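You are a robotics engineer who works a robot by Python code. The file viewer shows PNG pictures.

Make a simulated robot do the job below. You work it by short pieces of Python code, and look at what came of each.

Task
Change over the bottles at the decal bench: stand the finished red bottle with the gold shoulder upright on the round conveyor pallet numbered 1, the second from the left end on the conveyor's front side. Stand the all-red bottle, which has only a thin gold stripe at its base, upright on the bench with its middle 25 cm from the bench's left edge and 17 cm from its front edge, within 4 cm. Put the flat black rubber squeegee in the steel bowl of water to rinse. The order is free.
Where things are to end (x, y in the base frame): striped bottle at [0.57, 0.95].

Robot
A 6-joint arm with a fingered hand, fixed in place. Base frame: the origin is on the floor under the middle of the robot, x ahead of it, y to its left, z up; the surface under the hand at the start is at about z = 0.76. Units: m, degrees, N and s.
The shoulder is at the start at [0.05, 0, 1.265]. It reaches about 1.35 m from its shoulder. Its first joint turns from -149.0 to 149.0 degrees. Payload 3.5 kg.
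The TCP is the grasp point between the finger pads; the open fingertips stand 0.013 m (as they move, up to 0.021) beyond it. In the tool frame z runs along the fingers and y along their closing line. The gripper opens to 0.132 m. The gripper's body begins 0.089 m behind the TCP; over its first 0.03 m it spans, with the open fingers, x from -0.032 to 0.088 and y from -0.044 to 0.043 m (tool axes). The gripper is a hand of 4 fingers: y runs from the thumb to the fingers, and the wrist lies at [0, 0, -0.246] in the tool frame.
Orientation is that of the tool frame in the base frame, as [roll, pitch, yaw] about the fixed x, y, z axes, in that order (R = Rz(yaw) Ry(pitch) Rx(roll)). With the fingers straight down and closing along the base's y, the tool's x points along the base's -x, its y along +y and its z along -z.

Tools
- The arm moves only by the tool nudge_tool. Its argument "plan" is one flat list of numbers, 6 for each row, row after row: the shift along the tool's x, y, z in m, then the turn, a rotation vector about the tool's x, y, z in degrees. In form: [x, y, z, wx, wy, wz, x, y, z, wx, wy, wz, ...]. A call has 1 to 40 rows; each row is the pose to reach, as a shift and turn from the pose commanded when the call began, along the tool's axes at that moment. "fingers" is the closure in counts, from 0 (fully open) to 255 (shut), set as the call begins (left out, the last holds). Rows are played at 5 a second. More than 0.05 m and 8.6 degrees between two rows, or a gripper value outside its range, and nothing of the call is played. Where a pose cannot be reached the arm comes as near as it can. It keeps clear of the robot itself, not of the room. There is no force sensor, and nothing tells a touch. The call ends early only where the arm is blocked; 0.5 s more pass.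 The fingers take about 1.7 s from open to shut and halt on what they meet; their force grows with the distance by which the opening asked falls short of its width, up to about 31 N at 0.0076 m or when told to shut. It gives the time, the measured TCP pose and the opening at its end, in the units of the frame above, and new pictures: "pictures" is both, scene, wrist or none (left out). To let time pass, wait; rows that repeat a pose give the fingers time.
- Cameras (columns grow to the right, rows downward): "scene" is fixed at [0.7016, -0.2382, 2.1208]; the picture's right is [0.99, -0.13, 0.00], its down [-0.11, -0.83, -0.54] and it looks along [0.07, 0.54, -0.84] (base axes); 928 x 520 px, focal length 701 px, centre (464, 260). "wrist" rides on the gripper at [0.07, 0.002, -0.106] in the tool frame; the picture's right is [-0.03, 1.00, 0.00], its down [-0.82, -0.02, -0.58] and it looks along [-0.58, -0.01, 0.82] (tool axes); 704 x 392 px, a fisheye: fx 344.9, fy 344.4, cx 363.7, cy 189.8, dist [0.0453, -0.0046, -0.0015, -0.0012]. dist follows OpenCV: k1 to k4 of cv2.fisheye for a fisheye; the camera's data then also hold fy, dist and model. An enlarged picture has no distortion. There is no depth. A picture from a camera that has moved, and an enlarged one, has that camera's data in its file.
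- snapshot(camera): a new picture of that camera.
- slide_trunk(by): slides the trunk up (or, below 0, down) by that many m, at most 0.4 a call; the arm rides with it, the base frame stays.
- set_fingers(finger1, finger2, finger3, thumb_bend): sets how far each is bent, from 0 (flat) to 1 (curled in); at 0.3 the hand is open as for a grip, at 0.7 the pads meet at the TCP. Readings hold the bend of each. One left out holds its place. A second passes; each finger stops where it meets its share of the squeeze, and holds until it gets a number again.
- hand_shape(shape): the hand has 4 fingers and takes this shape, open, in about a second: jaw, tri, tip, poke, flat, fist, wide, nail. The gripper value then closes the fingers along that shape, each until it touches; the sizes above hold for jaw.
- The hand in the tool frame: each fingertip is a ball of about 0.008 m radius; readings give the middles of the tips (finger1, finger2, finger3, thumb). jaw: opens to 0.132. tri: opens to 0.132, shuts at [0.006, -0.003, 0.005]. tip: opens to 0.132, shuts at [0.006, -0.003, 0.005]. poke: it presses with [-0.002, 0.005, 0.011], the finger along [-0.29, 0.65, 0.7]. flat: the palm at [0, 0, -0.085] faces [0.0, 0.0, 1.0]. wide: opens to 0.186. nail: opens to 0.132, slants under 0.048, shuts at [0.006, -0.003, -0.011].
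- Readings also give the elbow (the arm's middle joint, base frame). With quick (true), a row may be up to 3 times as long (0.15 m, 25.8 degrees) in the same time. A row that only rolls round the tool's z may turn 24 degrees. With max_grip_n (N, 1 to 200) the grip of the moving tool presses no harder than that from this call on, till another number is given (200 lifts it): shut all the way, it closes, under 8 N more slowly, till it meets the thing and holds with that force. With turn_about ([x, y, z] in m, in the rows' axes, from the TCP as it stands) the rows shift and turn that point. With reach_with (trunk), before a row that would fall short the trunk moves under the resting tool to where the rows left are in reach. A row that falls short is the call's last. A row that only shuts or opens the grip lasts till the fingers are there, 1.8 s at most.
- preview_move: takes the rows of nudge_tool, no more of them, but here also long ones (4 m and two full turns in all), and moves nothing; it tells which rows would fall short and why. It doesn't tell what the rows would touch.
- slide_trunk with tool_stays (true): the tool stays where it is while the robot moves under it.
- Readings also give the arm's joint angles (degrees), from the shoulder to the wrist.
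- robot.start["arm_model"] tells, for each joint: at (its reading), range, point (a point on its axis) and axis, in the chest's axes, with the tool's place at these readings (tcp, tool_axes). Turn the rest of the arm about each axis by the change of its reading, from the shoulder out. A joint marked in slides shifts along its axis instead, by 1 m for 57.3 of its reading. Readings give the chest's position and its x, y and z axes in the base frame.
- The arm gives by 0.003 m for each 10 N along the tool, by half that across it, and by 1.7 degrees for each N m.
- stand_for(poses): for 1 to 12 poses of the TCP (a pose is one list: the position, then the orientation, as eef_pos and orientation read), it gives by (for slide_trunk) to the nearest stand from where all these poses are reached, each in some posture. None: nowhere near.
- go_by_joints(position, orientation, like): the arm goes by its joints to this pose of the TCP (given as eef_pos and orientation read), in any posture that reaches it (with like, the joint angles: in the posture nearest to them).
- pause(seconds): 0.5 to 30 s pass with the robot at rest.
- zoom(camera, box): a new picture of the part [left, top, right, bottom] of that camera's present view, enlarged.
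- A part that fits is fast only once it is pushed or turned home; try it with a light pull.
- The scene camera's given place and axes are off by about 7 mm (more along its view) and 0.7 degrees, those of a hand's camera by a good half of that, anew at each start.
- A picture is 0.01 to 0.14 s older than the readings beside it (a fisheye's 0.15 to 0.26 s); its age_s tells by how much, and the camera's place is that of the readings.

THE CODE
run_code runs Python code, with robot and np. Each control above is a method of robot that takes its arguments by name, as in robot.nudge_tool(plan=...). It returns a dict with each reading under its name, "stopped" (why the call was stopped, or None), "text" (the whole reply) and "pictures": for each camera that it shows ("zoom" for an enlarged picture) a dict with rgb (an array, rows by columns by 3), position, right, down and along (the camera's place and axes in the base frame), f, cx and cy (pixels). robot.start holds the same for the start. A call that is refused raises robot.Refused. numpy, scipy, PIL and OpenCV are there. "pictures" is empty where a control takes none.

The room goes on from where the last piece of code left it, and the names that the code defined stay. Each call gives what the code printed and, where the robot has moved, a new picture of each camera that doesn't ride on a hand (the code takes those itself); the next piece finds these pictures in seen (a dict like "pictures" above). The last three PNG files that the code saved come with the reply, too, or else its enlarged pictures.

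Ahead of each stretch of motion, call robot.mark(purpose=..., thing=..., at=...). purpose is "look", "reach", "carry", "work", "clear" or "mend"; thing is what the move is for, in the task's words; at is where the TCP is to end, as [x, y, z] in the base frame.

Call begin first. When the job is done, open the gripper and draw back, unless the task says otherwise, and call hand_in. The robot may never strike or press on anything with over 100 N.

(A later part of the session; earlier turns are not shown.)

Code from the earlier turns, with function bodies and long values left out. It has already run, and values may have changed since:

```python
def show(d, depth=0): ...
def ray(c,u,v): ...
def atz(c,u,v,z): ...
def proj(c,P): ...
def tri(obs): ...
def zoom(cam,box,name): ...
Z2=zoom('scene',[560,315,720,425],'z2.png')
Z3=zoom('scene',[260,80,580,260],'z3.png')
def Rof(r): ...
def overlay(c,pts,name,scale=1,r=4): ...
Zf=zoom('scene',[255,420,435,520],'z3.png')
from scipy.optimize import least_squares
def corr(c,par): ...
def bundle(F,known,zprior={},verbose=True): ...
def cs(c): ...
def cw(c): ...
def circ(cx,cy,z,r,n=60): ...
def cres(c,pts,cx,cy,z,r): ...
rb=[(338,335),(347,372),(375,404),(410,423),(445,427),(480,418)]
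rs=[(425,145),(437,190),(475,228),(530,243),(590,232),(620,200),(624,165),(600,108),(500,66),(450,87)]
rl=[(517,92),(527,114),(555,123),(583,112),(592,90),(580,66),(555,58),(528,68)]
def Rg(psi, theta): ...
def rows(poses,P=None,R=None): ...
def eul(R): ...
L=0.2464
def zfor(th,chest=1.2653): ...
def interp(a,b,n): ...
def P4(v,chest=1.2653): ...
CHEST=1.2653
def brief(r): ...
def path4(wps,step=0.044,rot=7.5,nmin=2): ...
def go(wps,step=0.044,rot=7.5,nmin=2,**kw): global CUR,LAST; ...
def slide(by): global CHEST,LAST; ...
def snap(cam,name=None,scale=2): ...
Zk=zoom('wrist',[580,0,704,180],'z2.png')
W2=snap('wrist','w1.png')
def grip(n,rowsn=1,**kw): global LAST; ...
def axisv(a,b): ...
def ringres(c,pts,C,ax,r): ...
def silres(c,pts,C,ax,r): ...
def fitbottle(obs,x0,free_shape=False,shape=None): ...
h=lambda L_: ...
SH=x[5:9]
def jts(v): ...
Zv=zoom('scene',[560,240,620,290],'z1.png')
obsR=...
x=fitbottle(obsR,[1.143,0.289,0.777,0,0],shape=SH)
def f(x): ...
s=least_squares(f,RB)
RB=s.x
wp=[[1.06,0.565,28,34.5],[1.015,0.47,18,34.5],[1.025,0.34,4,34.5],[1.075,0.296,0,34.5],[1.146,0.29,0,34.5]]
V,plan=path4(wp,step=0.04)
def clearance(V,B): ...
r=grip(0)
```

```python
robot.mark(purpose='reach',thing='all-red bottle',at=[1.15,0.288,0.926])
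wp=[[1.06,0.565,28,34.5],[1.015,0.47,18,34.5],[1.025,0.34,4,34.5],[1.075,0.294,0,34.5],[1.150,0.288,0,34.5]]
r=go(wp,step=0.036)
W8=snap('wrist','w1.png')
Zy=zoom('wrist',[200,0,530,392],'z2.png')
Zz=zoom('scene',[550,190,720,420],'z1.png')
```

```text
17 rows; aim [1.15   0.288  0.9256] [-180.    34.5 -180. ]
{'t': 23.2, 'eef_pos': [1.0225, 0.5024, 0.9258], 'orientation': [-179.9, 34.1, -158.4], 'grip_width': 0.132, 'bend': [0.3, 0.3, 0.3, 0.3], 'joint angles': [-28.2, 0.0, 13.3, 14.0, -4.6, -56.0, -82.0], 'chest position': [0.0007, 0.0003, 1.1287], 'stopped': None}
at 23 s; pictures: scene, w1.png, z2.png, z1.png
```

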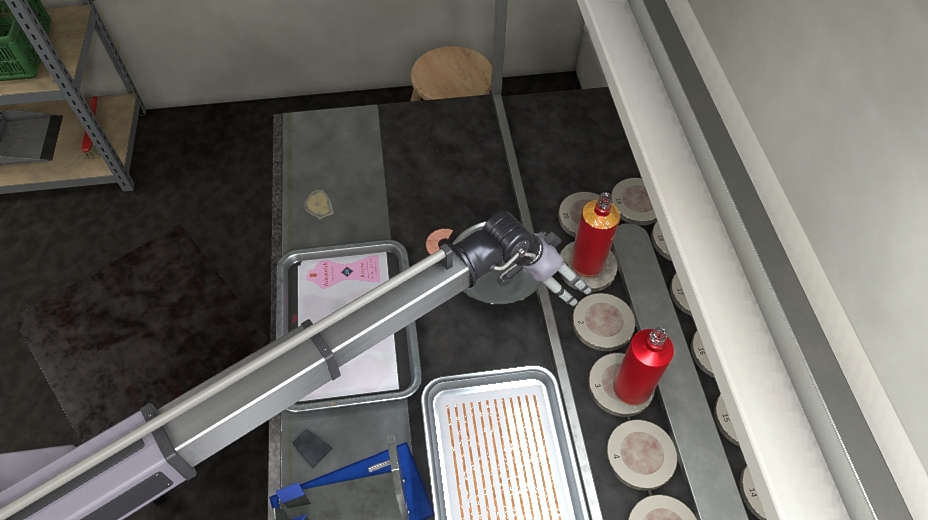

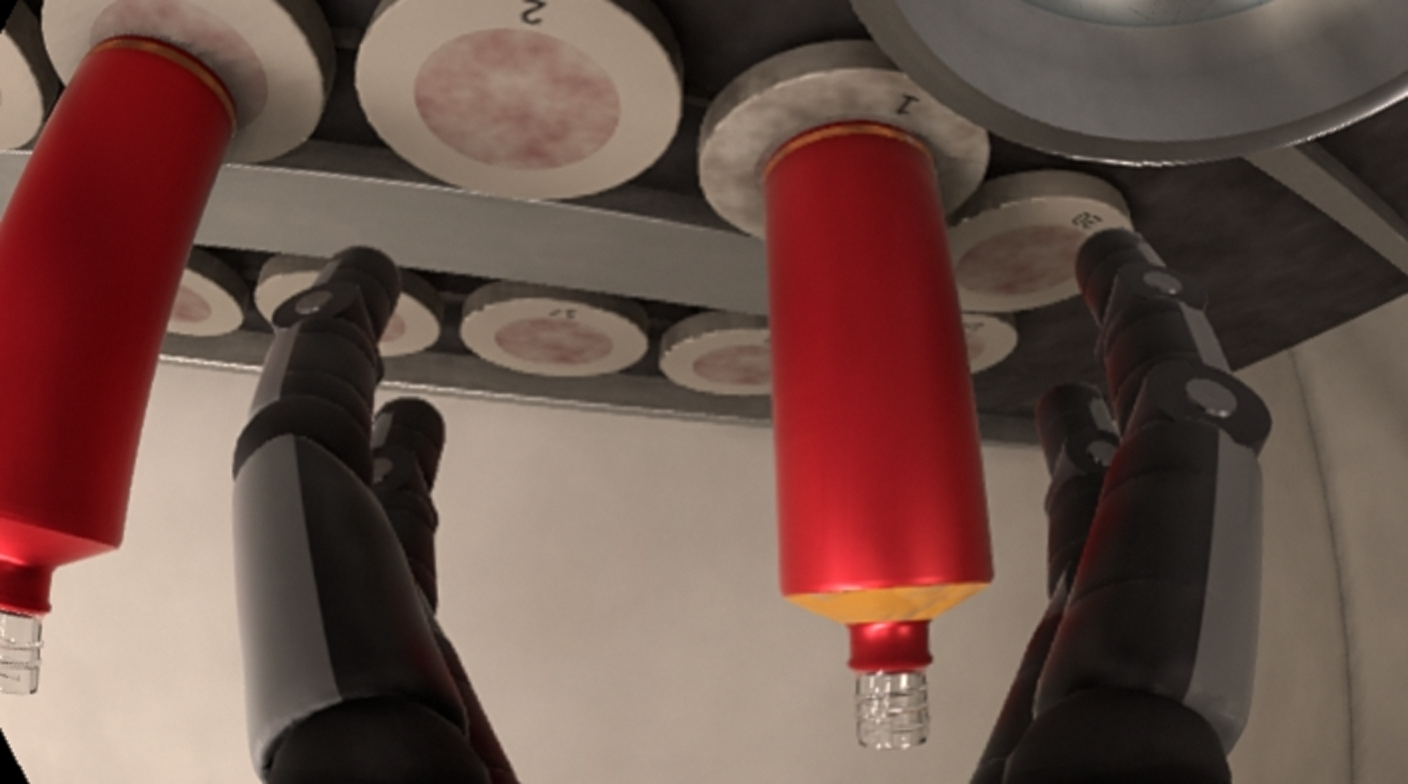

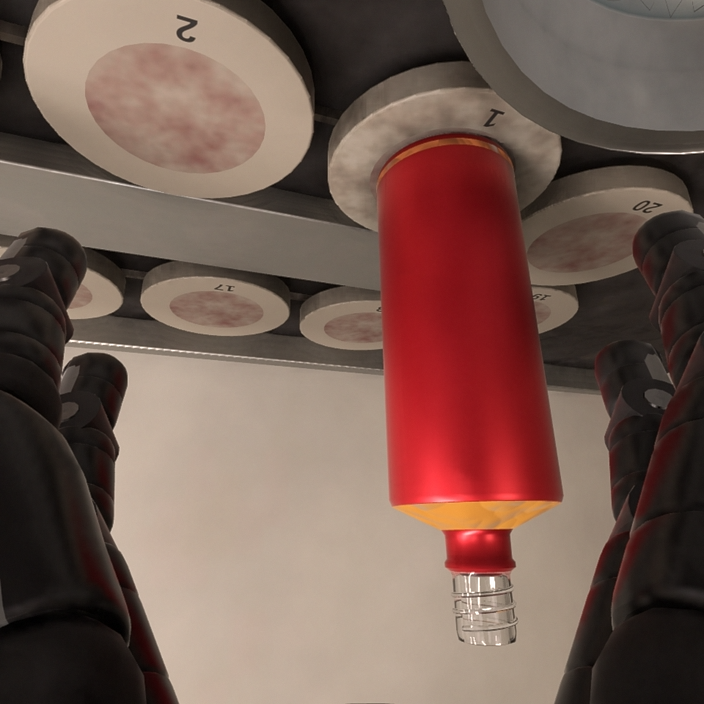

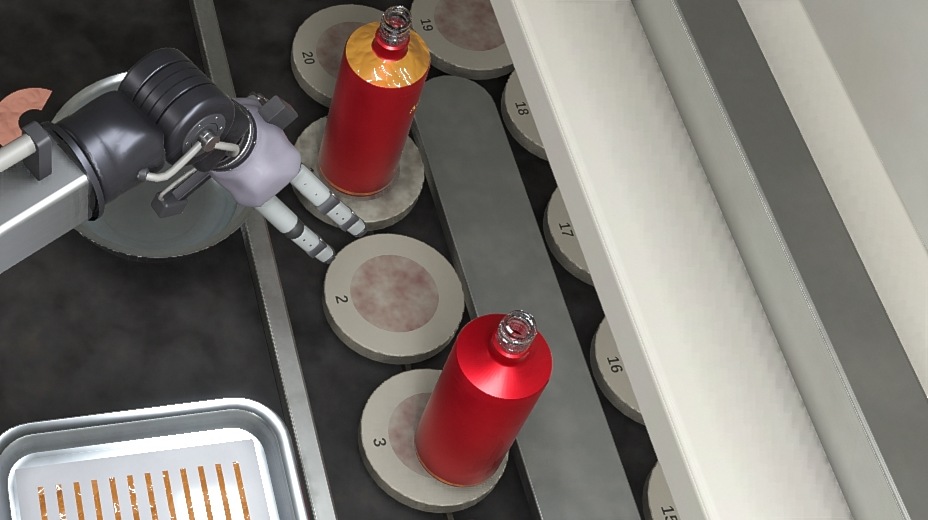

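```python
print(LAST['text'])
print({k:v for k,v in LAST.items() if k not in('text','pictures')})
CUR=np.array([1.1345,0.6058,29,34.5]);V,plan=path4(wp,step=0.036)
for i,v in enumerate(V): print(i+1,v,np.round(jts(v),3))
```

```text
t: 23.2
eef_pos: [1.0225, 0.5024, 0.9258]
orientation: [-179.9, 34.1, -158.4]
grip_width: 0.132
shape: jaw
bend: [0.3, 0.3, 0.3, 0.3]
fingertips: [[0.0179, 0.0739, 0.0046], [-0.0184, 0.074, 0.0064], [-0.0185, -0.074, 0.0059], [0.0183, -0.074, 0.0061]]
joint angles: [-28.2, 0.0, 13.3, 14.0, -4.6, -56.0, -82.0]
elbow: [0.8041, 0.4058, 1.1278]
out of reach, approached as far as the arm can: row 7 (row 7: the arm can't take that pose from this posture; short by 0.024 m and 3.0 degrees)
joints allow a turn about the tool's z of: [250.0, -90.0]
trunk travel left (down, up): [-0.794, 0.176]
chest position: [0.0007, 0.0003, 1.1287]
chest axes: [[1.0, 0.0, -0.0001], [0.0, 1.0, 0.0], [0.0001, 0.0, 1.0]]
{'stopped': None, 't': 23.2, 'eef_pos': [1.0225, 0.5024, 0.9258], 'orientation': [-179.9, 34.1, -158.4], 'grip_width': 0.132, 'shape': 'jaw', 'bend': [0.3, 0.3, 0.3, 0.3], 'fingertips': [[0.0179, 0.0739, 0.0046], [-0.0184, 0.074, 0.0064], [-0.0185, -0.074, 0.0059], [0.0183, -0.074, 0.0061]], 'joint angles': [-28.2, 0.0, 13.3, 14.0, -4.6, -56.0, -82.0], 'elbow': [0.8041, 0.4058, 1.1278], 'out of reach, approached as far as the arm can': "row 7 (row 7: the arm can't take that pose from this posture; short by 0.024 m and 3.0 degrees)", "joints allow a turn about the tool's z of": [250.0, -90.0], 'trunk travel left (down, up)': [-0.794, 0.176], 'chest position': [0.0007, 0.0003, 1.1287], 'chest axes': [[1.0, 0.0, -0.0001], [0.0, 1.0, 0.0], [0.0001, 0.0, 1.0]]}
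1 [ 1.1317  0.6047 29.0196 34.5   ] [ 1.1   29.229]
2 [ 1.1157  0.5981 29.1135 34.5   ] [ 1.083 29.328]
3 [ 1.0879  0.5849 29.0203 34.5   ] [ 1.052 29.454]
4 [ 1.0614  0.5663 28.0957 34.5   ] [ 1.02  29.403]
5 [ 1.0412  0.5414 25.9061 34.5   ] [ 0.99  29.031]
6 [ 1.0268  0.5113 22.6989 34.5   ] [ 0.964 28.345]
7 [ 1.0168  0.4781 18.9217 34.5   ] [ 0.94  27.404]
8 [ 1.0103  0.4436 15.0007 34.5   ] [ 0.921 26.271]
9 [ 1.008   0.4093 11.1826 34.5   ] [ 0.906 24.963]
10 [ 1.0114  0.3761  7.6254 34.5   ] [ 0.897 23.483]
11 [ 1.0223  0.3451  4.4866 34.5   ] [ 0.898 21.854]
12 [ 1.0418  0.3175  1.9367 34.5   ] [ 0.908 20.152]
13 [ 1.0684  0.2971  0.2347 34.5   ] [ 0.927 18.646]
14 [ 1.0994  0.2878 -0.3882 34.5   ] [ 0.955 17.607]
15 [ 1.13    0.2869 -0.2496 34.5   ] [ 0.983 16.998]
16 [ 1.1471  0.2878 -0.0391 34.5   ] [ 1.    16.735]
17 [ 1.15   0.288  0.    34.5  ] [ 1.003 16.692]
at 23 s; pictures: none, as the robot has not moved
```

```python
import re,ast
def commanded():
    def tp(row):
        t=robot.preview_move(plan=row)['text'];return np.array(ast.literal_eval(re.search(r'base frame\): (\[\[.*\]\])',t).group(1)))
    T0=tp([0.]*6);c0=T0.mean(0)
    cols=[(tp([float(a) for a in e]+[0.]*3).mean(0)-c0)/np.linalg.norm(e) for e in np.eye(3)*1.5]
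    U,_,Vt=np.linalg.svd(np.stack(cols,1));R=U@Vt
    return c0-R@np.array(LAST['fingertips']).mean(0),R
Pc,Rc=commanded();print(Pc,eul(Rc),'wrist z',Pc[2]-Rc[2,2]*L)
sil=h([(60,100),(0,228),(228,150),(170,320),(124,535)])
def f(x): return np.array(silres(cw(W8),sil,np.r_[x[:2],0.8],np.array([0,0,1.]),0.0388)+cres(cs(Z2),rb,x[0],x[1],0.7785,0.0388)+silres(cw(Zk),obsR[3][2],np.r_[x[:2],0.8],np.array([0,0,1.]),0.0388))
s=least_squares(f,RB[:2]);print(s.x,np.round(s.fun*1000,1))
silg=[(378,190),(384,350),(390,495),(516,165),(540,330),(562,490)]
s=least_squares(lambda x:silres(cw(Zy),silg,np.r_[x[:2],0.8],np.array([0,0,1.]),0.0388),[1.128,0.602]);print('gold',s.x,np.round(s.fun*1000,1))
```

```text
[1.0216 0.5005 0.9294] [179.98759542477205, 34.35252700249996, -158.573938145762] wrist z 1.132821580915594
[1.1471 0.2884] [-0.2 -0.8  2.1  2.5  2.6  0.7  1.4  1.   1.2  0.8  0.6  1.7  1.5  2.2
  0.5  0.8  0.1]
gold [1.1227 0.6009] [-0.3  0.1  0.2  1.2  0.1 -1.3]
at 23 s; pictures: scene
```

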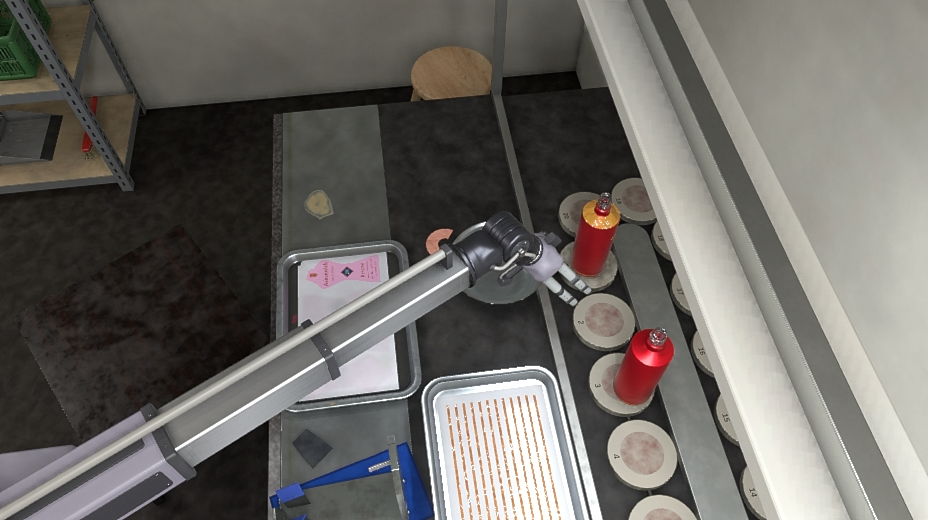

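```python
def sync():
    global CUR,Pc,Rc
    Pc,Rc=commanded();z=Rc[:,2];y=Rc[:,1]
    psi=np.degrees(np.arctan2(-y[0],y[1]));psi+=360*np.round((CUR[2]-psi)/360)
    th=np.degrees(np.arctan2(z[0]*np.cos(np.radians(psi))+z[1]*np.sin(np.radians(psi)),-z[2]))
    CUR=np.array([Pc[0],Pc[1],psi,th]);print('commanded',CUR,'z off',round(Pc[2]-zfor(th,CHEST),4))
def plan_for(wps,step=0.04,rot=7.5,nmin=2):
    V,_=path4(wps,step,rot,nmin);return V,rows([P4(v,CHEST) for v in V],Pc,Rc)
def go(wps,step=0.04,rot=7.5,nmin=2,**kw):
    global CUR,LAST
    sync();V,plan=plan_for(wps,step,rot,nmin)
    pv=robot.preview_move(plan=plan)['text']
    if not pv.startswith('every row'): print(pv); raise RuntimeError('not in reach')
    r=robot.nudge_tool(plan=plan,**kw);CUR=V[-1].copy();LAST=r
    print(len(V),'rows; aim',P4(CUR,CHEST)[0],np.round(eul(P4(CUR,CHEST)[1]),1));brief(r)
    for k in r:
        if 'reach' in k or 'block' in k: print(k,r[k])
    return r
CUR=np.array([1.0216,0.5,21,34.5]);sync()
wp=[[1.01,0.42,12,34.5],[1.027,0.34,4,34.5],[1.075,0.294,0,34.5],[1.1505,0.2884,0,34.5]]
V,plan=plan_for(wp,0.035);print(np.c_[V,clearance(V,[1.128,0.602]),clearance(V,RB)])
r=go(wp,step=0.035)
W9=snap('wrist','w1.png')
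Zy=zoom('wrist',[200,0,530,392],'z2.png')
Zz=zoom('scene',[560,290,720,420],'z1.png')
```

```text
commanded [ 1.0216  0.5005 21.4331 34.3525] z off 0.0041
[[  1.021    0.4976  21.0809  34.3593  72.     120.    ]
 [  1.0176   0.4809  19.0604  34.3979  77.     107.    ]
 [  1.0125   0.4503  15.4274  34.46    91.      88.    ]
 [  1.0099   0.4164  11.6108  34.5028 110.      71.    ]
 [  1.0126   0.3823   8.0614  34.5111 131.      60.    ]
 [  1.0223   0.3495   4.8826  34.5026 152.      52.    ]
 [  1.0408   0.32     2.1953  34.4977 171.      46.    ]
 [  1.0671   0.2979   0.3112  34.4994 185.      40.    ]
 [  1.0985   0.2878  -0.4112  34.5009 192.      31.    ]
 [  1.1298   0.287   -0.2718  34.5006 192.       9.    ]
 [  1.1475   0.2882  -0.0428  34.5001 191.      -5.    ]
 [  1.1505   0.2884   0.      34.5    191.      -7.    ]]
commanded [ 1.0216  0.5005 21.4331 34.3525] z off 0.0041
12 rows; aim [1.1505 0.2884 0.9256] [-180.    34.5 -180. ]
{'t': 23.7, 'eef_pos': [1.0212, 0.5021, 0.9247], 'orientation': [-179.9, 34.1, -158.4], 'grip_width': 0.132, 'bend': [0.3, 0.3, 0.3, 0.3], 'joint angles': [-28.2, 0.0, 13.3, 14.0, -4.6, -56.1, -82.0], 'chest position': [0.0006, 0.0003, 1.1286], 'stopped': None}
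out of reach, approached as far as the arm can row 1 (row 1: the arm can't take that pose from this posture; short by 0.004 m and 0.0 degrees)
at 24 s; pictures: scene, w1.png, z2.png, z1.png
```

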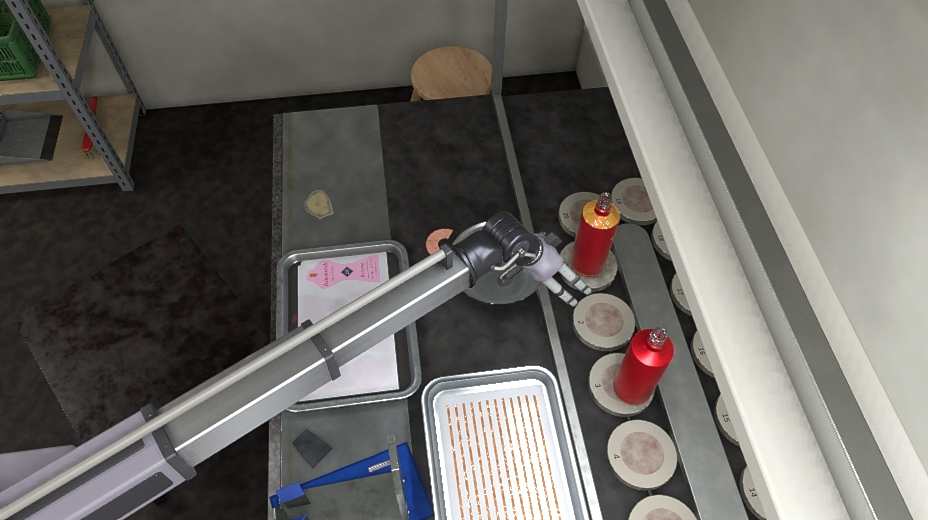

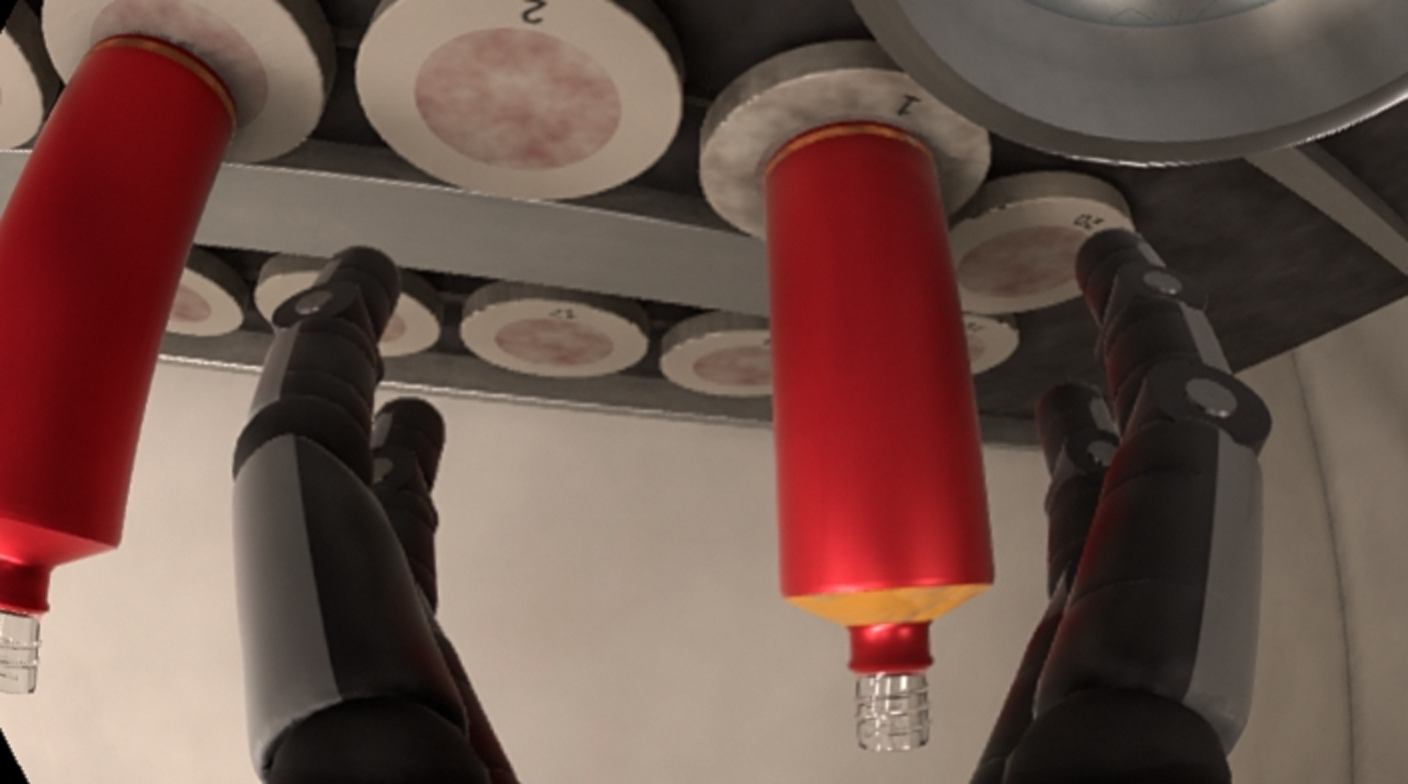

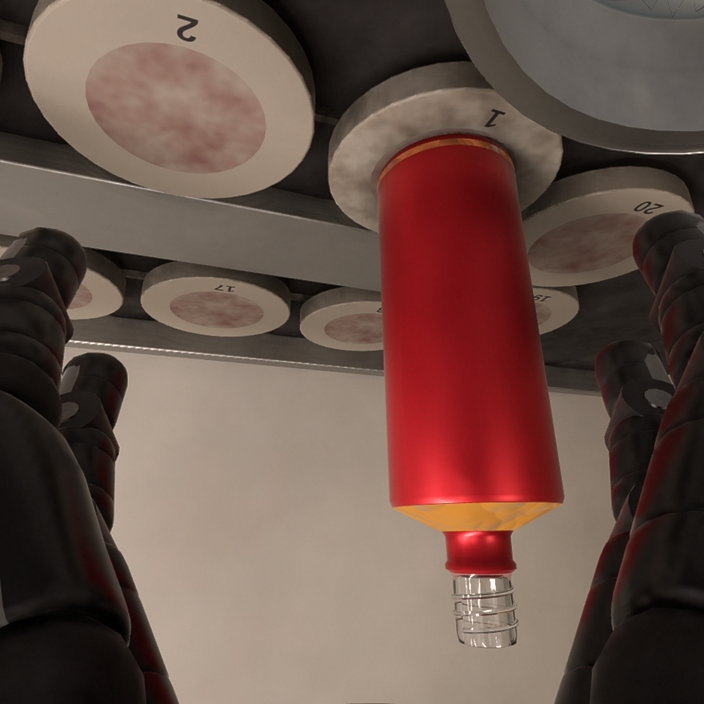

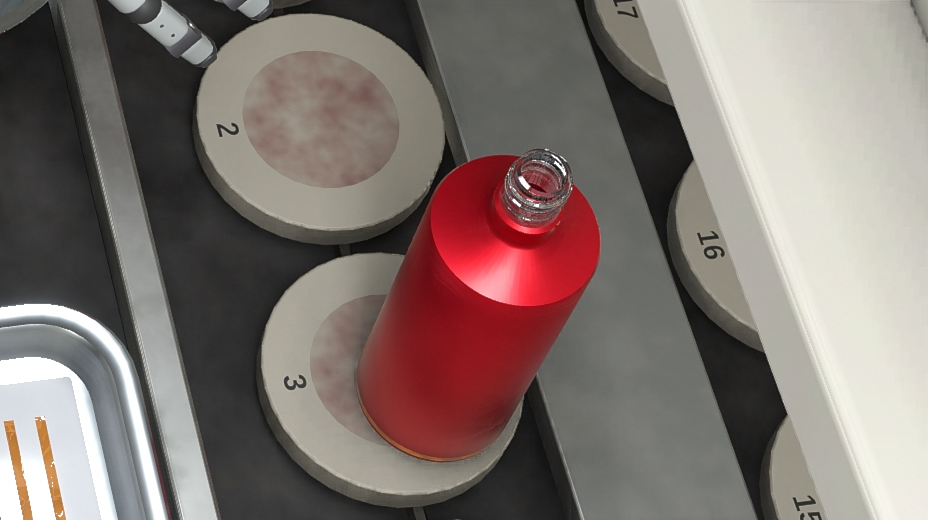

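```python
CUR=np.array([1.0216,0.5,21,34.5]);sync();print(Pc)
print(LAST['text'])
for dz in np.arange(-0.012,0.0081,0.001):
    p,R=P4(CUR,CHEST)
    a=robot.preview_move(plan=rows([(p+[0,0,dz],R)],Pc,Rc))['text'].split('\n')[0][:110]
    p,R=P4(CUR+[-0.005,-0.03,-3,0],CHEST)
    b=robot.preview_move(plan=rows([(p+[0,0,dz],R)],Pc,Rc))['text'].split('\n')[0][:110]
    print(round(dz,3),'|',a.replace("the arm can't take that pose from this posture",''),'|',b.replace("the arm can't take that pose from this posture",''))
```

```text
commanded [ 1.0213  0.4995 21.3018 34.2508] z off 0.0039
[1.0213 0.4995 0.9289]
t: 23.7
eef_pos: [1.0212, 0.5021, 0.9247]
orientation: [-179.9, 34.1, -158.4]
grip_width: 0.132
shape: jaw
bend: [0.3, 0.3, 0.3, 0.3]
fingertips: [[0.0179, 0.0739, 0.0046], [-0.0184, 0.074, 0.0064], [-0.0185, -0.074, 0.0059], [0.0183, -0.074, 0.0061]]
joint angles: [-28.2, 0.0, 13.3, 14.0, -4.6, -56.1, -82.0]
elbow: [0.8033, 0.4033, 1.1295]
out of reach, approached as far as the arm can: row 1 (row 1: the arm can't take that pose from this posture; short by 0.004 m and 0.0 degrees)
joints allow a turn about the tool's z of: [250.0, -90.0]
trunk travel left (down, up): [-0.794, 0.176]
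chest position: [0.0006, 0.0003, 1.1286]
chest axes: [[1.0, 0.0, 0.0], [0.0, 1.0, 0.0], [0.0, 0.0, 1.0]]
-0.012 | would fall short: row 1 (row 1: ; short by 0.014 m and 0.0 degre | would fall short: row 1 (row 1: ; short by 0.031 m and 3.0 degre
-0.011 | would fall short: row 1 (row 1: ; short by 0.013 m and 0.0 degre | would fall short: row 1 (row 1: ; short by 0.03 m and 3.0 degree
-0.01 | would fall short: row 1 (row 1: ; short by 0.012 m and 0.0 degre | would fall short: row 1 (row 1: ; short by 0.03 m and 3.0 degree
-0.009 | would fall short: row 1 (row 1: ; short by 0.011 m and 0.0 degre | would fall short: row 1 (row 1: ; short by 0.029 m and 3.0 degre
-0.008 | would fall short: row 1 (row 1: ; short by 0.01 m and 0.0 degree | would fall short: row 1 (row 1: ; short by 0.028 m and 3.0 degre
-0.007 | would fall short: row 1 (row 1: ; short by 0.009 m and 0.0 degre | would fall short: row 1 (row 1: ; short by 0.027 m and 3.0 degre
-0.006 | would fall short: row 1 (row 1: ; short by 0.008 m and 0.0 degre | would fall short: row 1 (row 1: ; short by 0.022 m and 2.0 degre
-0.005 | would fall short: row 1 (row 1: ; short by 0.007 m and 0.0 degre | would fall short: row 1 (row 1: ; short by 0.022 m and 2.0 degre
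-0.004 | would fall short: row 1 (row 1: ; short by 0.006 m and 0.0 degre | would fall short: row 1 (row 1: ; short by 0.022 m and 2.0 degre
-0.003 | would fall short: row 1 (row 1: ; short by 0.005 m and 0.0 degre | would fall short: row 1 (row 1: ; short by 0.021 m and 2.0 degre
-0.002 | would fall short: row 1 (row 1: ; short by 0.004 m and 0.0 degre | would fall short: row 1 (row 1: ; short by 0.011 m and 1.0 degre
-0.001 | would fall short: row 1 (row 1: ; short by 0.003 m and 0.0 degre | would fall short: row 1 (row 1: ; short by 0.011 m and 1.0 degre
0.0 | every row is in reach | every row is in reach
0.001 | every row is in reach | every row is in reach
0.002 | every row is in reach | every row is in reach
0.003 | every row is in reach | every row is in reach
0.004 | every row is in reach | every row is in reach
0.005 | every row is in reach | every row is in reach
0.006 | would fall short: row 1 (row 1: ; short by 0.003 m and 0.0 degre | would fall short: row 1 (row 1: ; short by 0.011 m and 1.0 degre
0.007 | would fall short: row 1 (row 1: ; short by 0.004 m and 0.0 degre | would fall short: row 1 (row 1: ; short by 0.021 m and 2.0 degre
0.008 | would fall short: row 1 (row 1: ; short by 0.005 m and 0.0 degre | would fall short: row 1 (row 1: ; short by 0.021 m and 2.0 degre
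at 24 s; pictures: scene
```

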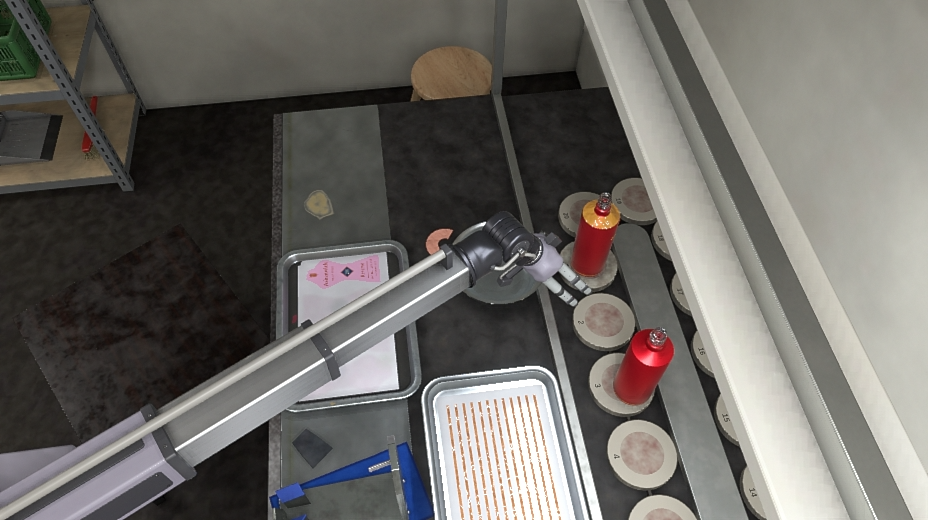

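```python
def band(V):
    ok=[]
    for dz in np.arange(-0.008,0.00801,0.0005):
        plan=rows([(P4(v,CHEST)[0]+[0,0,dz],P4(v,CHEST)[1]) for v in V],Pc,Rc)
        if robot.preview_move(plan=plan)['text'].startswith('every row'): ok.append(round(float(dz),4))
    return ok
def go(wps,step=0.04,rot=7.5,nmin=2,**kw):
    global CUR,LAST
    sync();V,_=path4(wps,step,rot,nmin)
    ok=band(V);print('band',ok[:1],ok[-1:],len(ok))
    if len(ok)<5: raise RuntimeError('not in reach')
    dz=0.5*(ok[0]+ok[-1])
    plan=rows([(P4(v,CHEST)[0]+[0,0,dz],P4(v,CHEST)[1]) for v in V],Pc,Rc)
    r=robot.nudge_tool(plan=plan,**kw);CUR=V[-1].copy();LAST=r
    print(len(V),'rows; aim',P4(CUR,CHEST)[0],np.round(eul(P4(CUR,CHEST)[1]),1));brief(r)
    for k in r:
        if 'reach' in k or 'block' in k: print(k,r[k])
    return r
r=go(wp,step=0.035)
W9=snap('wrist','w1.png')
Zy=zoom('wrist',[200,0,530,392],'z2.png')
Zz=zoom('scene',[560,290,720,420],'z1.png')
```

```text
commanded [ 1.0213  0.4995 21.3018 34.2508] z off 0.0039
band [0.0] [0.0035] 8
12 rows; aim [1.1505 0.2884 0.9256] [180.   34.5 180. ]
{'t': 26.7, 'eef_pos': [1.1517, 0.2889, 0.9266], 'orientation': [-179.7, 34.8, 179.9], 'grip_width': 0.132, 'bend': [0.3, 0.3, 0.3, 0.3], 'joint angles': [-16.8, 0.0, 14.7, 15.3, -11.7, -57.1, -69.5], 'chest position': [0.0006, 0.0003, 1.1285], 'stopped': None}
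at 27 s; pictures: scene, w1.png, z2.png, z1.png
```

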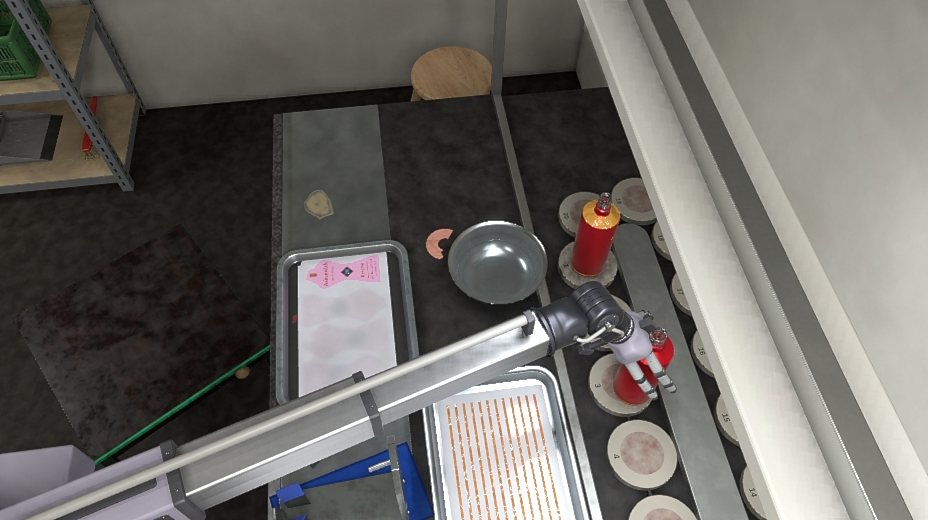

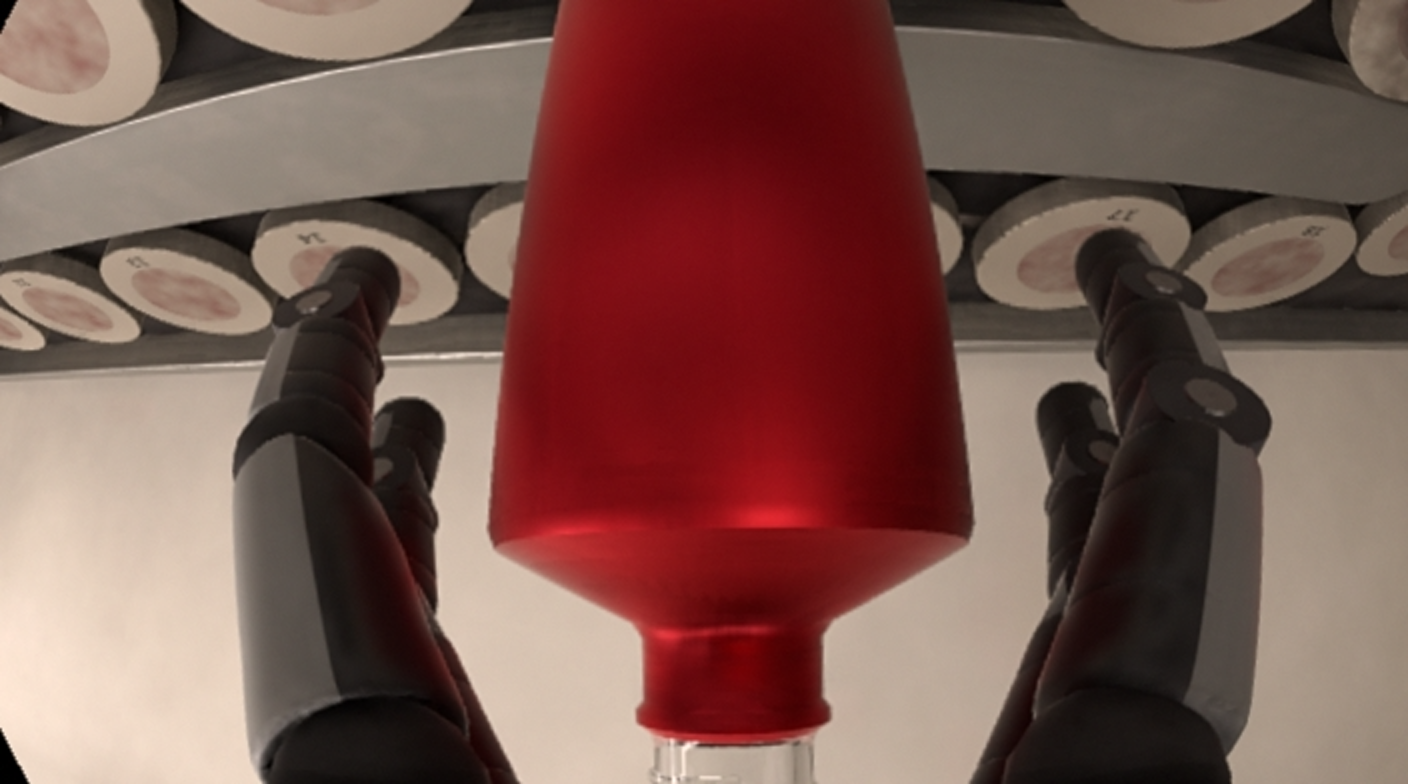

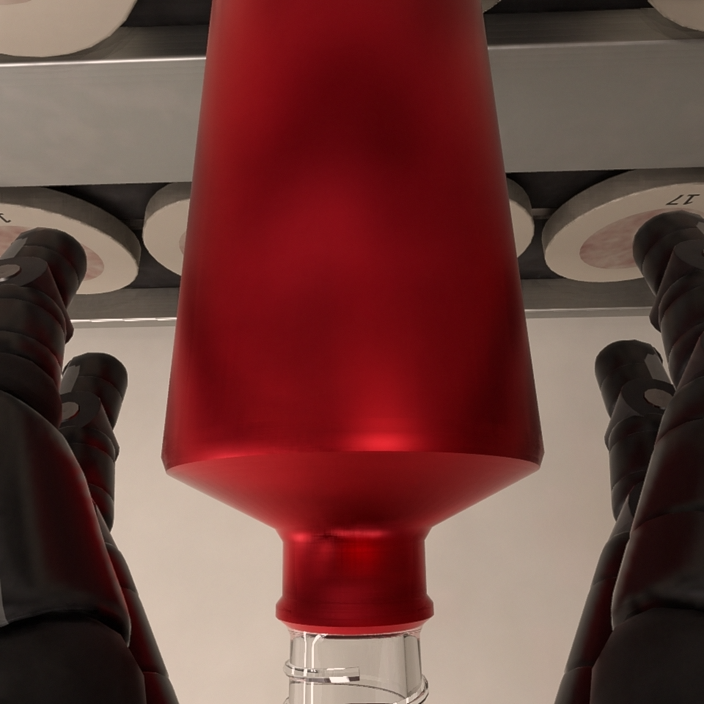

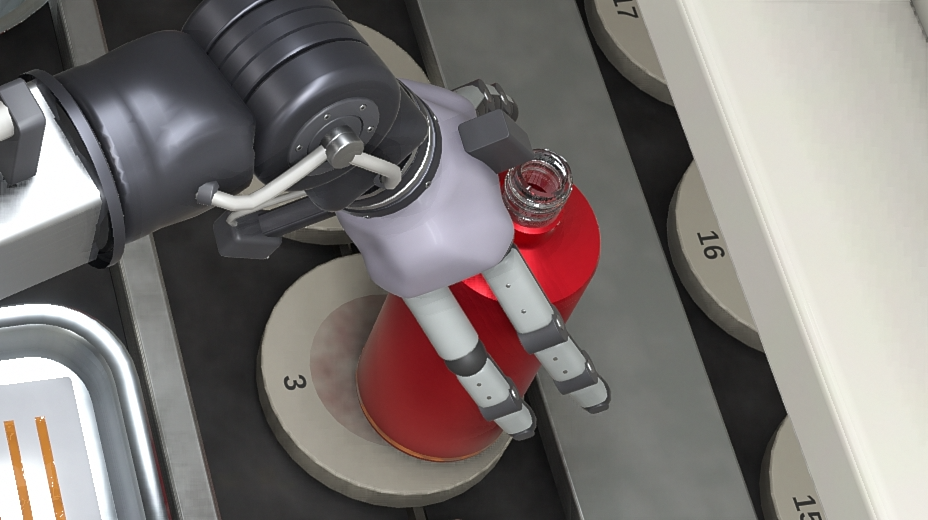

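```python
print(robot.preview_move(plan=[0.]*6)['text'])
r=grip(255,max_grip_n=30)
ZR0=r['eef_pos'][2]
Zy=zoom('wrist',[200,0,530,392],'z2.png')
Zz=zoom('scene',[560,290,720,420],'z1.png')
```

```text
every row is in reach
fingertips at the last pose, as now bent (base frame): [[1.139, 0.363, 0.913], [1.169, 0.363, 0.932], [1.168, 0.215, 0.933], [1.139, 0.215, 0.912]]
{'t': 29.8, 'eef_pos': [1.1518, 0.2892, 0.9265], 'orientation': [-179.7, 34.8, 179.9], 'grip_width': 0.0712, 'bend': [0.49, 0.52, 0.49, 0.47], 'joint angles': [-16.8, 0.0, 14.7, 15.3, -11.7, -57.1, -69.5], 'chest position': [0.0006, 0.0003, 1.1285], 'stopped': None}
[[0.0181, 0.0424, 0.0058], [-0.018, 0.037, 0.0054], [-0.0184, -0.0416, 0.005], [0.0179, -0.0471, 0.0047]]
at 30 s; pictures: scene, z2.png, z1.png
```

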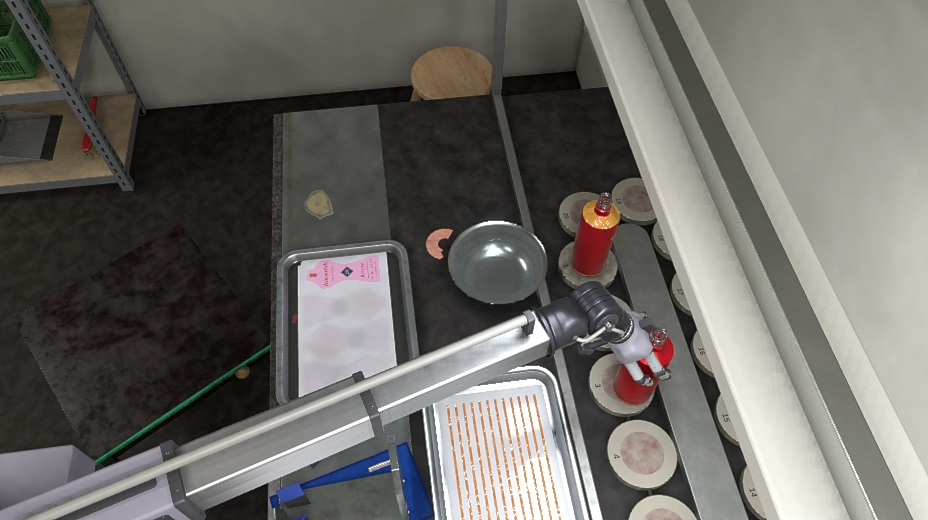

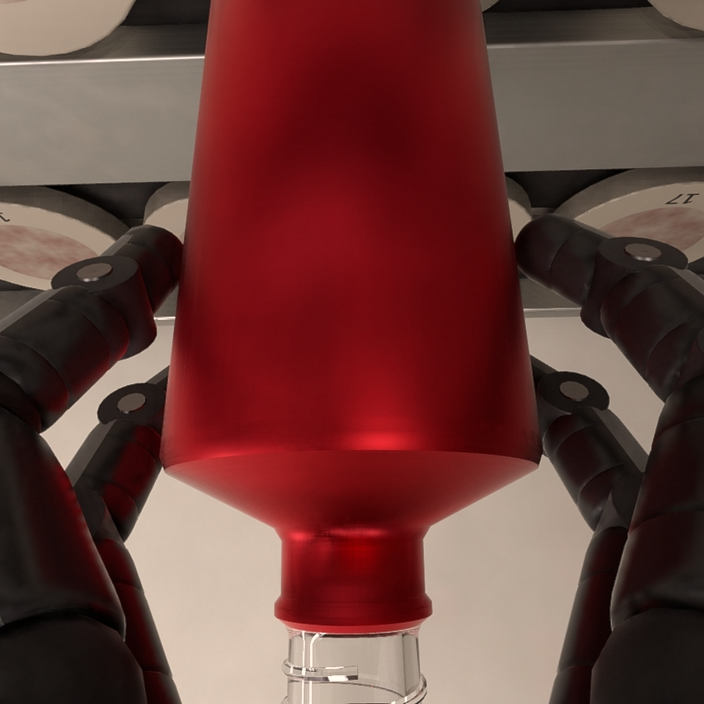

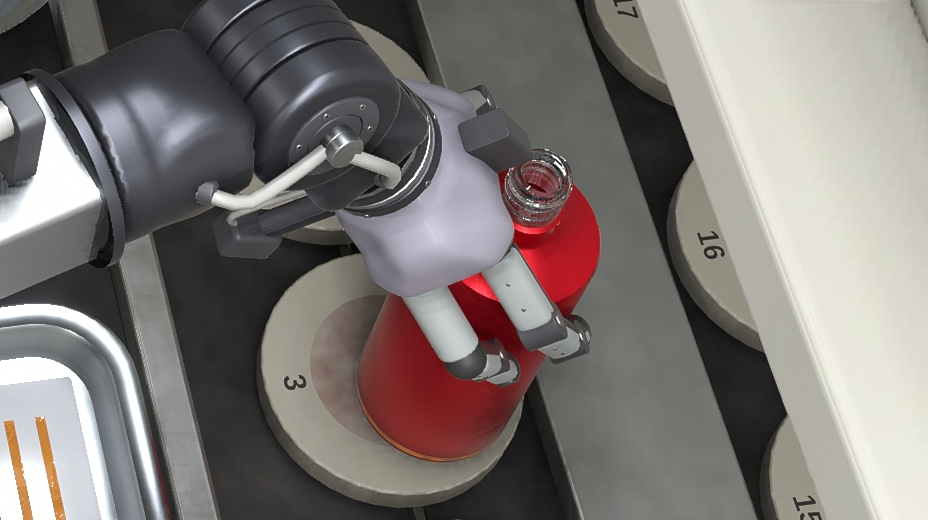

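```python
robot.mark(purpose='carry',thing='all-red bottle',at=[0.575,0.953,0.913])
r=slide(0.115);print(r['fingertips'])
Za2=zoom('wrist',[200,0,530,392],'z2.png')
Zb2=zoom('scene',[580,270,740,400],'z1.png')
```

```text
aim z 1.0406353071235355
{'t': 31.6, 'eef_pos': [1.152, 0.2893, 1.0406], 'orientation': [-179.8, 34.8, 179.9], 'grip_width': 0.0668, 'bend': [0.49, 0.53, 0.52, 0.48], 'joint angles': [-16.8, 0.0, 14.7, 15.3, -11.6, -57.0, -69.5], 'chest position': [0.0001, 0.0005, 1.2455], 'stopped': None}
[[0.0175, 0.0421, 0.0048], [-0.0174, 0.036, 0.0049], [-0.0176, -0.0392, 0.0053], [0.0195, -0.0447, 0.0049]]
at 32 s; pictures: scene, z2.png, z1.png
```

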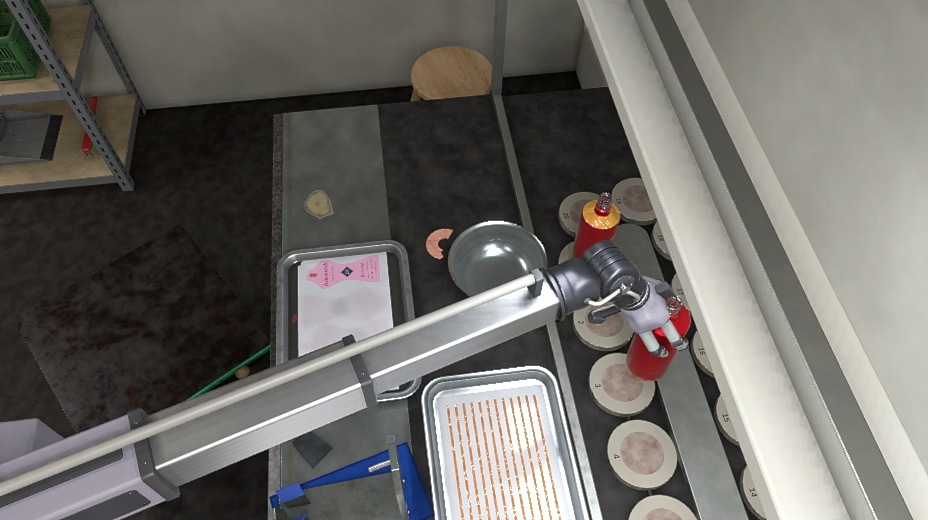

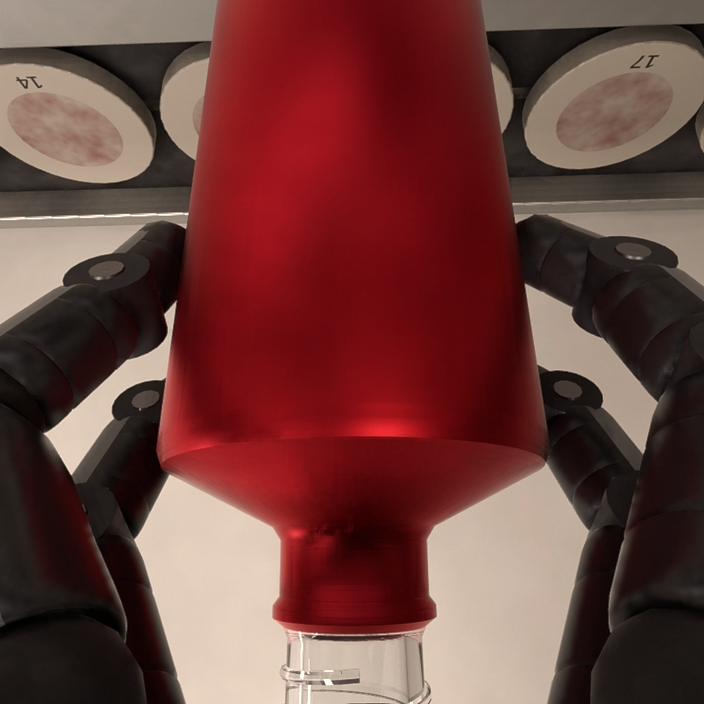

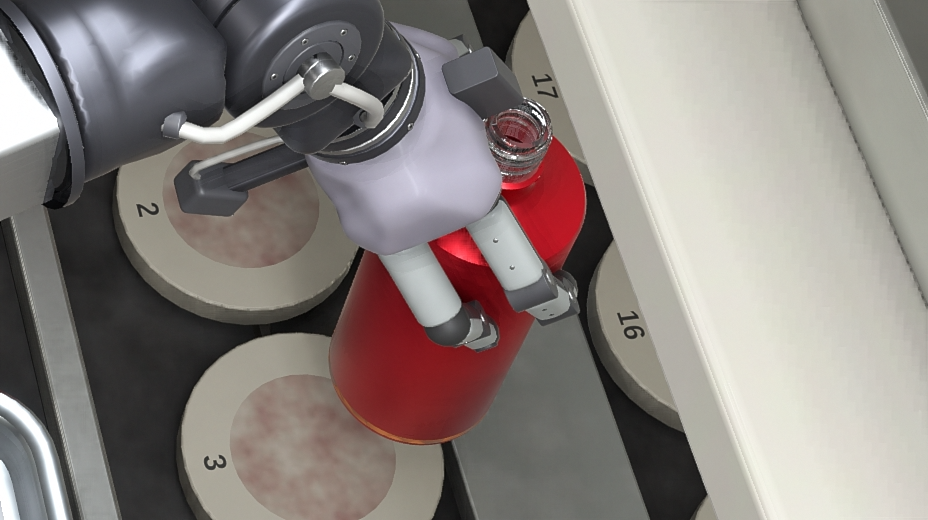

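```python
obs4=[('base',cs(Zb2),[(329,362),(341,399),(375,431),(420,445),(455,438)]),
 ('sh',cs(Zb2),[(440,252),(478,265),(560,260),(580,230),(586,197),(576,163),(556,139)]),
 ('sil',cw(Za2),[(217,5),(190,200),(159,435),(482,5),(512,200),(548,430)]),
 ('sh',cw(Za2),[(185,450),(270,439),(360,436),(450,438),(525,447)])]
x=fitbottle(obs4,[1.15,0.29,0.89,0,0],shape=SH);ax=axisv(x[3],x[4]);print(x,'tilt',np.degrees(np.arccos(ax[2])),np.degrees(np.arctan2(ax[1],ax[0])))
Rm=Rof(LAST);Pm=np.array(LAST['eef_pos']);print('base in tool',Rm.T@(x[:3]-Pm),'axis in tool',Rm.T@ax)
x=fitbottle(obs4[-2:],x,shape=SH);ax=axisv(x[3],x[4]);a_=Rm.T@ax;print('wrist only',x,Rm.T@(x[:3]-Pm),a_,np.degrees(np.arctan2(-a_[0],-a_[2])))
Zc2=zoom('scene',[260,95,460,255],'z1.png')
overlay(cs(Zc2),circ(0.57,0.95,0.762,0.039),'z1.png',r=1)
for n,(c,u,v) in dict(FL=(Z3,41,99),Lmid=(Z3,343,71),F=(Zf,72,300)).items(): print(n,atz(cs(c),u,v,0.761))
```

```text
[0.3 0.4 0.3 0.7 0.9 1.6 0.2 2.7 0.6 0.3 0.2 0.1 0.5 0.4 0.  1.4 1.9 2.4
 0.7 0.6 0.5 0.2 0.5]
[ 1.1507  0.2896  0.8925 -0.0316 -0.0102] tilt 1.9034291444578841 -162.07384729373024
base in tool [0.0856 0.0007 0.1209] axis in tool [-0.5445 -0.0132 -0.8387]
[-0.1  0.1 -0.   0.  -0.   0.   0.   0.1  0.1  0.   0.1]
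wrist only [ 1.1484  0.2897  0.8937 -0.0378 -0.0033] [0.0868 0.0008 0.1185] [-0.5392 -0.0063 -0.8421] 32.633051319969994
FL [0.4018 1.2034 0.761 ]
Lmid [0.6858 1.2022 0.761 ]
F [0.4022 0.2104 0.761 ]
at 32 s; pictures: z1.png
```

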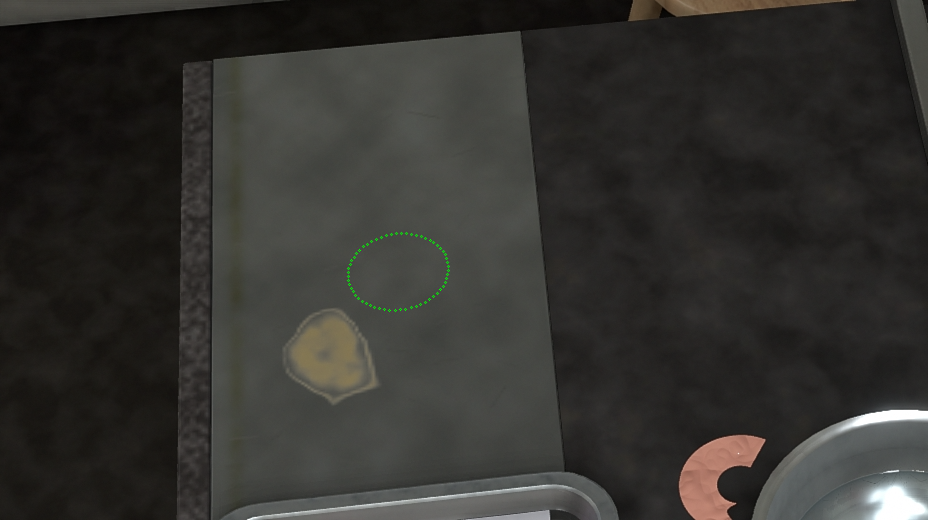

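```python
ps=np.radians(55);T=[0.571+0.0075*np.cos(ps),0.951+0.0075*np.sin(ps),55,32.6]
r=go([T],step=0.036);print(r['fingertips'])
Za3=zoom('wrist',[200,0,530,392],'z2.png')
Zb3=zoom('scene',[270,50,450,200],'z1.png')
```

```text
commanded [ 1.1516  0.2889  0.0048 34.6689] z off 0.0001
band [-0.001] [-0.0005] 2
Traceback (most recent call last):
  File "code37", line 2, in <module>
    r=go([T],step=0.036);print(r['fingertips'])
  File "code33", line 11, in go
    if len(ok)<5: raise RuntimeError('not in reach')
                  ^^^^^^^^^^^^^^^^^^^^^^^^^^^^^^^^^^
RuntimeError: not in reach
at 32 s; pictures: scene
```

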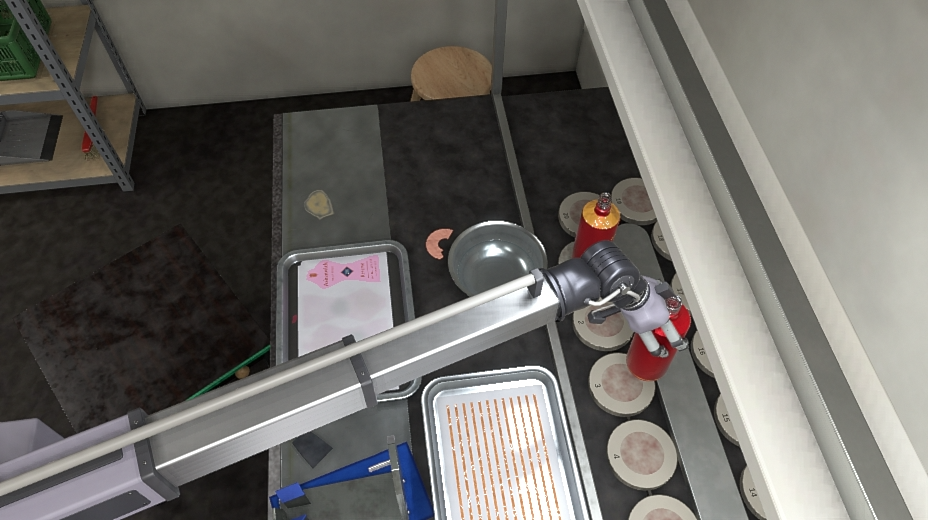

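```python
def mkplan(V,dzs): return rows([(P4(v,CHEST)[0]+[0,0,d],P4(v,CHEST)[1]) for v,d in zip(V,dzs)],Pc,Rc)
def okplan(plan): return robot.preview_move(plan=plan)['text'].startswith('every row')
def centre(V):
    n=len(V);s=np.cumsum(np.r_[0,np.hypot(*np.diff(V[:,:2],axis=0).T)+0.002*np.abs(np.diff(V[:,2:],axis=0)).sum(1)+1e-6])
    m=int(np.ceil(s[-1]/0.25));knots=sorted(set([0]+[int(np.argmin(abs(s-s[-1]*j/m))) for j in range(1,m)]+[n-1]))
    ks=[];ds=[];wid=[]
    for k in knots:
        ok=[]
        for d in (ds[-1] if ds else 0)+np.arange(-0.006,0.00601,0.0005):
            if okplan(mkplan(V[:k+1],np.interp(s[:k+1],[s[j] for j in ks+[k]],ds+[d]))): ok.append(d)
        if not ok: raise RuntimeError('no band at row %d'%(k+1))
        ks.append(k);ds.append(0.5*(ok[0]+ok[-1]));wid.append(ok[-1]-ok[0])
    print('knots',ks,'dz',np.round(ds,4),'width',np.round(wid,4))
    return np.interp(s,s[ks],ds),min(wid)
sync();V,_=path4([T],0.036);dzs,w=centre(V)
```

```text
commanded [ 1.1516  0.2889  0.0048 34.6689] z off 0.0001
knots [0, 7, 13, 19, 27] dz [-0.0002  0.0008 -0.0017 -0.0012 -0.002 ] width [0.0055 0.005  0.005  0.005  0.0035]
at 32 s; pictures: scene
```

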